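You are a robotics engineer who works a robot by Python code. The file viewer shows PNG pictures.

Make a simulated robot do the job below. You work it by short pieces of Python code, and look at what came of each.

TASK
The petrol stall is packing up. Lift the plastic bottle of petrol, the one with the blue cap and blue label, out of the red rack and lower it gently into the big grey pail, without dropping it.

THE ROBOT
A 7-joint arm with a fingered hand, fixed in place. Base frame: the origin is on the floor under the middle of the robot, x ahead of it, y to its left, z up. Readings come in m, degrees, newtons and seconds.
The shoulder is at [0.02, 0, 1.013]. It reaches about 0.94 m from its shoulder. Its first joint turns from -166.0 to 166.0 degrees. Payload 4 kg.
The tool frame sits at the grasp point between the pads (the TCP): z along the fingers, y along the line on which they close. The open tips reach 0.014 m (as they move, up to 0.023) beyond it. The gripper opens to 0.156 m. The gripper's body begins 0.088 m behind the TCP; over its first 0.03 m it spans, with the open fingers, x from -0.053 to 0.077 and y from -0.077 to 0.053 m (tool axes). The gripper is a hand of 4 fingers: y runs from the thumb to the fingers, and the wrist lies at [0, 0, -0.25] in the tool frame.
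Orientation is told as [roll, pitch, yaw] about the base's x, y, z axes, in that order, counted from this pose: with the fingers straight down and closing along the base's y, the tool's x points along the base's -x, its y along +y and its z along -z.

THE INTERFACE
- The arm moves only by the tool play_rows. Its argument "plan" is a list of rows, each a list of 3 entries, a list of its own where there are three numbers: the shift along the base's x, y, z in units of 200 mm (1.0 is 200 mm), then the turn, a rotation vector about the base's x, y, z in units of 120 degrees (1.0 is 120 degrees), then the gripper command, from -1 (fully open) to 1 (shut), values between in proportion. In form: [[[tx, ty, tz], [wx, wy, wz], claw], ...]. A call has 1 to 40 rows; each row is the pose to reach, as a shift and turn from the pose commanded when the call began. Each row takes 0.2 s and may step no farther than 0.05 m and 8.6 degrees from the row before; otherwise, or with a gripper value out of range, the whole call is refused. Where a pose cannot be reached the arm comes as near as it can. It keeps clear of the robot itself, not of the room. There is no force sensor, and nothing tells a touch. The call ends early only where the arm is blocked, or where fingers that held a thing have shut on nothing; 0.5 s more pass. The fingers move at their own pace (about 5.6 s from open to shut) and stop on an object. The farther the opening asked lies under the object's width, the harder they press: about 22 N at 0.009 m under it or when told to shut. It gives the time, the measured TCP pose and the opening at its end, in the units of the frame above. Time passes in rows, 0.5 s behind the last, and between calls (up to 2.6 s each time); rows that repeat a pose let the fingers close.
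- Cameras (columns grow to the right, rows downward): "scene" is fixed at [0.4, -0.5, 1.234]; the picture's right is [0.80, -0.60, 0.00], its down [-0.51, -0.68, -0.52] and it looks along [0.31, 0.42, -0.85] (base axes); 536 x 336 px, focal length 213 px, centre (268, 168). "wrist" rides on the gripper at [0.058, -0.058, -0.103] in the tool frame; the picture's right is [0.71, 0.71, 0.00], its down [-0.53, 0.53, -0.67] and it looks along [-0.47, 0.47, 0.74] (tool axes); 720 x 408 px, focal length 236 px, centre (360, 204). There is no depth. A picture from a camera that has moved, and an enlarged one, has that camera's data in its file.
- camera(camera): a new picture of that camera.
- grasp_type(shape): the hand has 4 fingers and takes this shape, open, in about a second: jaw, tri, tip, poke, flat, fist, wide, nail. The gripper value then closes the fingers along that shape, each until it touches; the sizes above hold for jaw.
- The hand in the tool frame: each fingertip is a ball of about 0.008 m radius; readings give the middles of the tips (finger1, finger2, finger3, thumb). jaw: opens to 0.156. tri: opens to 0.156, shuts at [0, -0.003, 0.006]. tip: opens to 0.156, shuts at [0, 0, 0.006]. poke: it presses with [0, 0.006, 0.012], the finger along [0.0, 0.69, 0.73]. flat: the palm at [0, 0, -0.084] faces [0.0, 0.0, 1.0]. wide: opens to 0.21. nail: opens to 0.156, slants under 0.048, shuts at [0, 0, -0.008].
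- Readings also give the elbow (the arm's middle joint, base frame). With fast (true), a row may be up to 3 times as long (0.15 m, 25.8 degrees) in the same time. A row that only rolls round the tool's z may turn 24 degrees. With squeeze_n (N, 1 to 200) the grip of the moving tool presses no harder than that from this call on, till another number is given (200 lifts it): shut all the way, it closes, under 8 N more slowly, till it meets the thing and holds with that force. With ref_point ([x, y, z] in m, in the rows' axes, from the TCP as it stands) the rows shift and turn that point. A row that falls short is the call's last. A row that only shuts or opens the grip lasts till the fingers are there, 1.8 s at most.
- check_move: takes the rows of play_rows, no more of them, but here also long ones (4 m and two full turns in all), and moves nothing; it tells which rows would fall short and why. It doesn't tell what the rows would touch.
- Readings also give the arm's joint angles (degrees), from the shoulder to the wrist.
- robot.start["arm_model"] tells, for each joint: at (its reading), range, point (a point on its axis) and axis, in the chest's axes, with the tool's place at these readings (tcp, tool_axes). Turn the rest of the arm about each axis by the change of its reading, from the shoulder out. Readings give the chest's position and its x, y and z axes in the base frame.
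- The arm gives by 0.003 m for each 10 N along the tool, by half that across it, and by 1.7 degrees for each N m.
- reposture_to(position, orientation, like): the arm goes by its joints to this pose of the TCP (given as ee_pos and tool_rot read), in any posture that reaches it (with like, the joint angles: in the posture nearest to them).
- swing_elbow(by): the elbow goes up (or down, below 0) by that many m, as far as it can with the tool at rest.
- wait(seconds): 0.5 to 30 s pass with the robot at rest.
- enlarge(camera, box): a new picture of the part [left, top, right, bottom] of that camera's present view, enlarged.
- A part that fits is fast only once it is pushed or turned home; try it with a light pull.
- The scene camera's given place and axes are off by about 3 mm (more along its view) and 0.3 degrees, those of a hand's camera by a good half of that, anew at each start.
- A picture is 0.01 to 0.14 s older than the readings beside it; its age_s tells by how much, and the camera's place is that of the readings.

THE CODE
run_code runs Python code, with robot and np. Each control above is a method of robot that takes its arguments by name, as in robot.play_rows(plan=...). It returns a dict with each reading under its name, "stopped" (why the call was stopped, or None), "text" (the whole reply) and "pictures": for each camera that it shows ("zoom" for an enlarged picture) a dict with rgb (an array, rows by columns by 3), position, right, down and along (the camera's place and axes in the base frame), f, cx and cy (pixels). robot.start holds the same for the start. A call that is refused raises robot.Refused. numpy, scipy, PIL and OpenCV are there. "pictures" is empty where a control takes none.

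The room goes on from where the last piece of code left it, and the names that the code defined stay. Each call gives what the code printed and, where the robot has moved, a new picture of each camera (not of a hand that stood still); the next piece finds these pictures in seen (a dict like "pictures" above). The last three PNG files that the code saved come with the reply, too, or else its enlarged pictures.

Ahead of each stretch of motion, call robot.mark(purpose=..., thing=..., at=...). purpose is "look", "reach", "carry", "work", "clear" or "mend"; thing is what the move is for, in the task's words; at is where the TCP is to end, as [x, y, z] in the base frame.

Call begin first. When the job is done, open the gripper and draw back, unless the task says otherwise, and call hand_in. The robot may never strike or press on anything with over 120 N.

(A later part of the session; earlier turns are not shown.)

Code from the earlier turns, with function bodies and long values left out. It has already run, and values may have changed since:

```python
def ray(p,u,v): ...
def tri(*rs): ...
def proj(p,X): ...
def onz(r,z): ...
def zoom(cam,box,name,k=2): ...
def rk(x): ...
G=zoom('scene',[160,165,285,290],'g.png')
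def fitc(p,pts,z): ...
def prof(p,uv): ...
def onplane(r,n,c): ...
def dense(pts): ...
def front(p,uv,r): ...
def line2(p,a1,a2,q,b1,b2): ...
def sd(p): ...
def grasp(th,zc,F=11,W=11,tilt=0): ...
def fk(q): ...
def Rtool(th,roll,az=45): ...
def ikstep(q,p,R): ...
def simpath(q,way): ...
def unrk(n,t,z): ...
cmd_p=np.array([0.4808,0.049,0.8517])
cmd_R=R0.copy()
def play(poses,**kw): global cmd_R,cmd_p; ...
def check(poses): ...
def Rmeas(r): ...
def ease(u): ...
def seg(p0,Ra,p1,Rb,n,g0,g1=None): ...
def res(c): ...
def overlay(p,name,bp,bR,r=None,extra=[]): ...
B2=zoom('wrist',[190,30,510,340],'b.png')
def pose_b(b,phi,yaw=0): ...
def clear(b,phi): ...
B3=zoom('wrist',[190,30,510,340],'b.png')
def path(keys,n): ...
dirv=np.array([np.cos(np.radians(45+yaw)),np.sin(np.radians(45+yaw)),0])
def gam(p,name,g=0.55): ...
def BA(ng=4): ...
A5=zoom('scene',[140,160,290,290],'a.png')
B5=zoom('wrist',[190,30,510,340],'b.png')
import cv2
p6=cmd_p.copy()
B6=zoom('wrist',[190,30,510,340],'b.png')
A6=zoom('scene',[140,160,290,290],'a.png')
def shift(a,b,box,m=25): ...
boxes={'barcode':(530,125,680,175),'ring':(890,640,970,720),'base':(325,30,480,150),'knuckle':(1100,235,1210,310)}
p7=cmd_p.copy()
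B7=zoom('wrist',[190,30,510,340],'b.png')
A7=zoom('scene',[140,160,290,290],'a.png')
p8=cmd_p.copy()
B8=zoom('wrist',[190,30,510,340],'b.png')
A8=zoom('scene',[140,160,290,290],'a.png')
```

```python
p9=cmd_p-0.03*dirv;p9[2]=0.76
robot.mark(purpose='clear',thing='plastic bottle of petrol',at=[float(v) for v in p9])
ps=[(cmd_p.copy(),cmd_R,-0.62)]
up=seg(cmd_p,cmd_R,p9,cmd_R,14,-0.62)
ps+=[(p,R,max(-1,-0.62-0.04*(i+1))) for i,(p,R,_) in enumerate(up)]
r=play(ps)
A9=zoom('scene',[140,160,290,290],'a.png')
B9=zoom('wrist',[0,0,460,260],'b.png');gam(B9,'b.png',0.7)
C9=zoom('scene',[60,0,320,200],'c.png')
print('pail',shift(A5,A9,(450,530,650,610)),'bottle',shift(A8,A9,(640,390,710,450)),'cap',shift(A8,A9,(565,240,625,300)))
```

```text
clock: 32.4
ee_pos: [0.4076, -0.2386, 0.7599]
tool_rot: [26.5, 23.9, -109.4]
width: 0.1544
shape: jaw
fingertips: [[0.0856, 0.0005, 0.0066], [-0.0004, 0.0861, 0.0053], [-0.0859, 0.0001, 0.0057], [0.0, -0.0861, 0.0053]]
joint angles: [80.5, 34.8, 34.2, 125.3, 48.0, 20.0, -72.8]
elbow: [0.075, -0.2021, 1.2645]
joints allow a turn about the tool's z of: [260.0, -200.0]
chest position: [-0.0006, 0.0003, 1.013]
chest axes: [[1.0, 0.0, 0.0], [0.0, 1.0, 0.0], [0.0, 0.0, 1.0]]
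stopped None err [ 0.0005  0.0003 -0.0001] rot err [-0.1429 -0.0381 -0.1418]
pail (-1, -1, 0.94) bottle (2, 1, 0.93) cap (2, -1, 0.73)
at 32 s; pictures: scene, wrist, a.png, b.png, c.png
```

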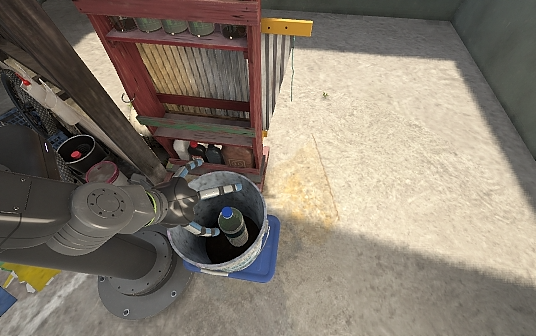

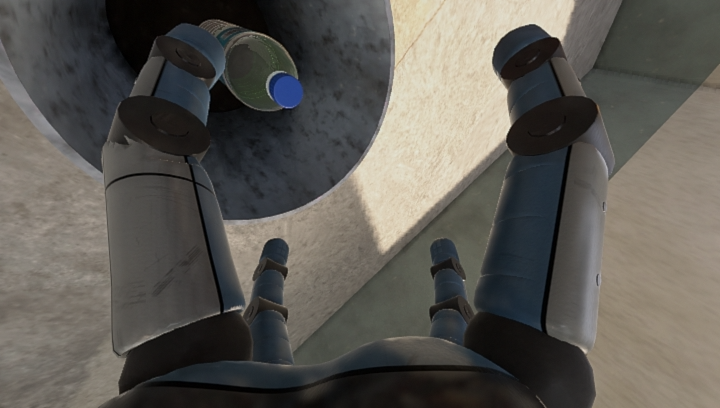

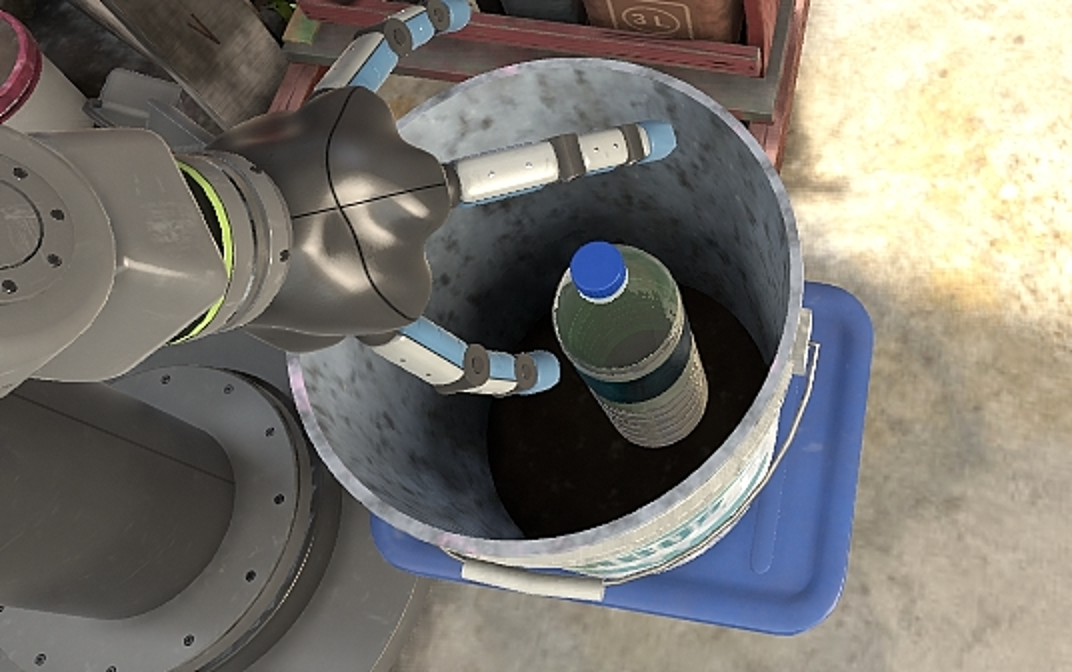

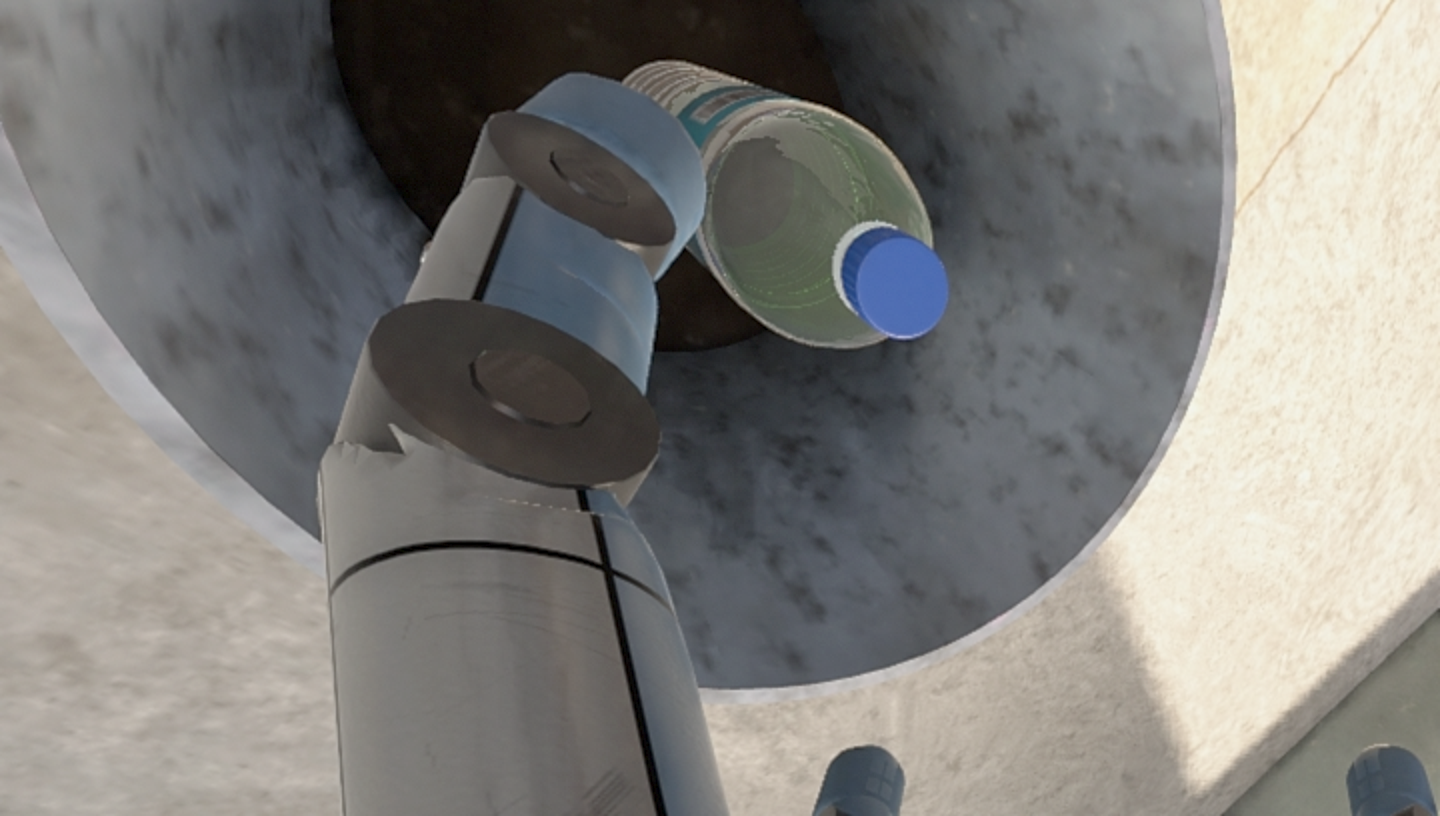

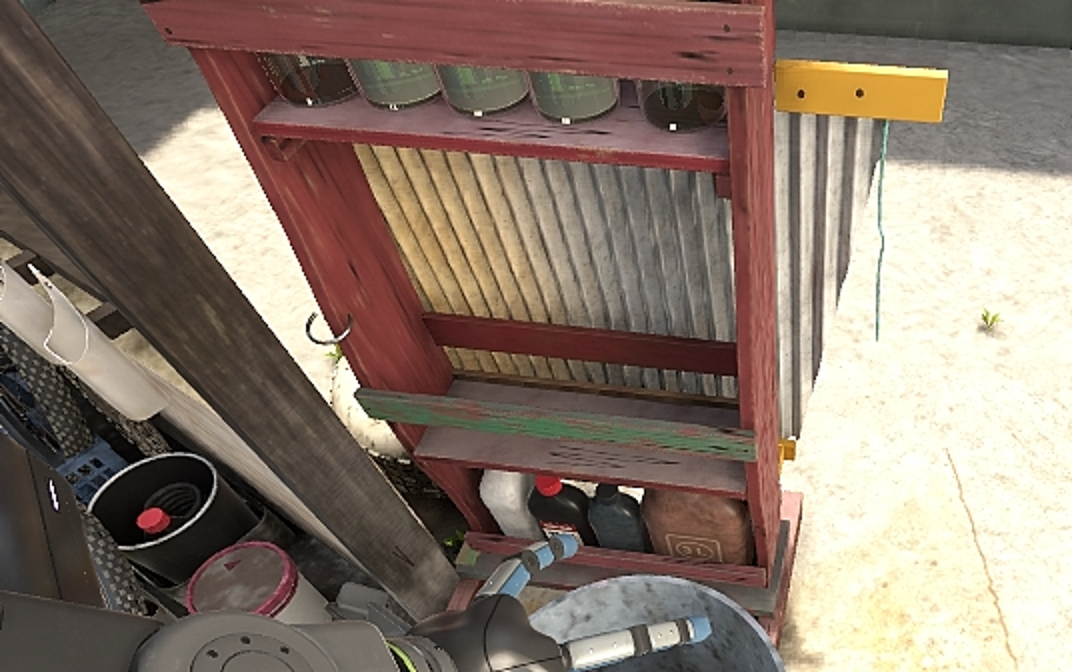

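```python
G9=zoom('scene',[160,165,285,290],'g.png')
for k,bx in {'handle':(410,530,600,605),'lug':(745,285,800,370),'far rim':(520,28,700,100),'box':(740,570,840,640)}.items(): print(k,shift(G,G9,bx))
```

```text
handle (-1, -1, 0.92)
lug (0, -3, 0.92)
far rim (1, 0, 0.97)
box (0, 0, 1.0)
at 32 s; pictures: g.png
```

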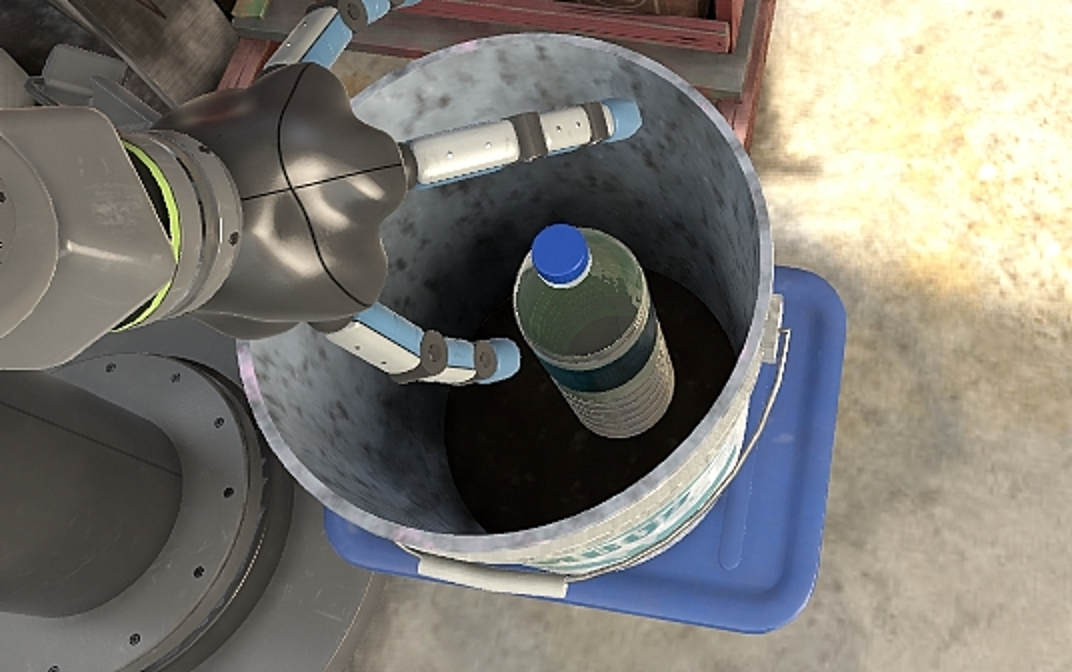

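Request:
hand_in()

```text
Handed in.
```

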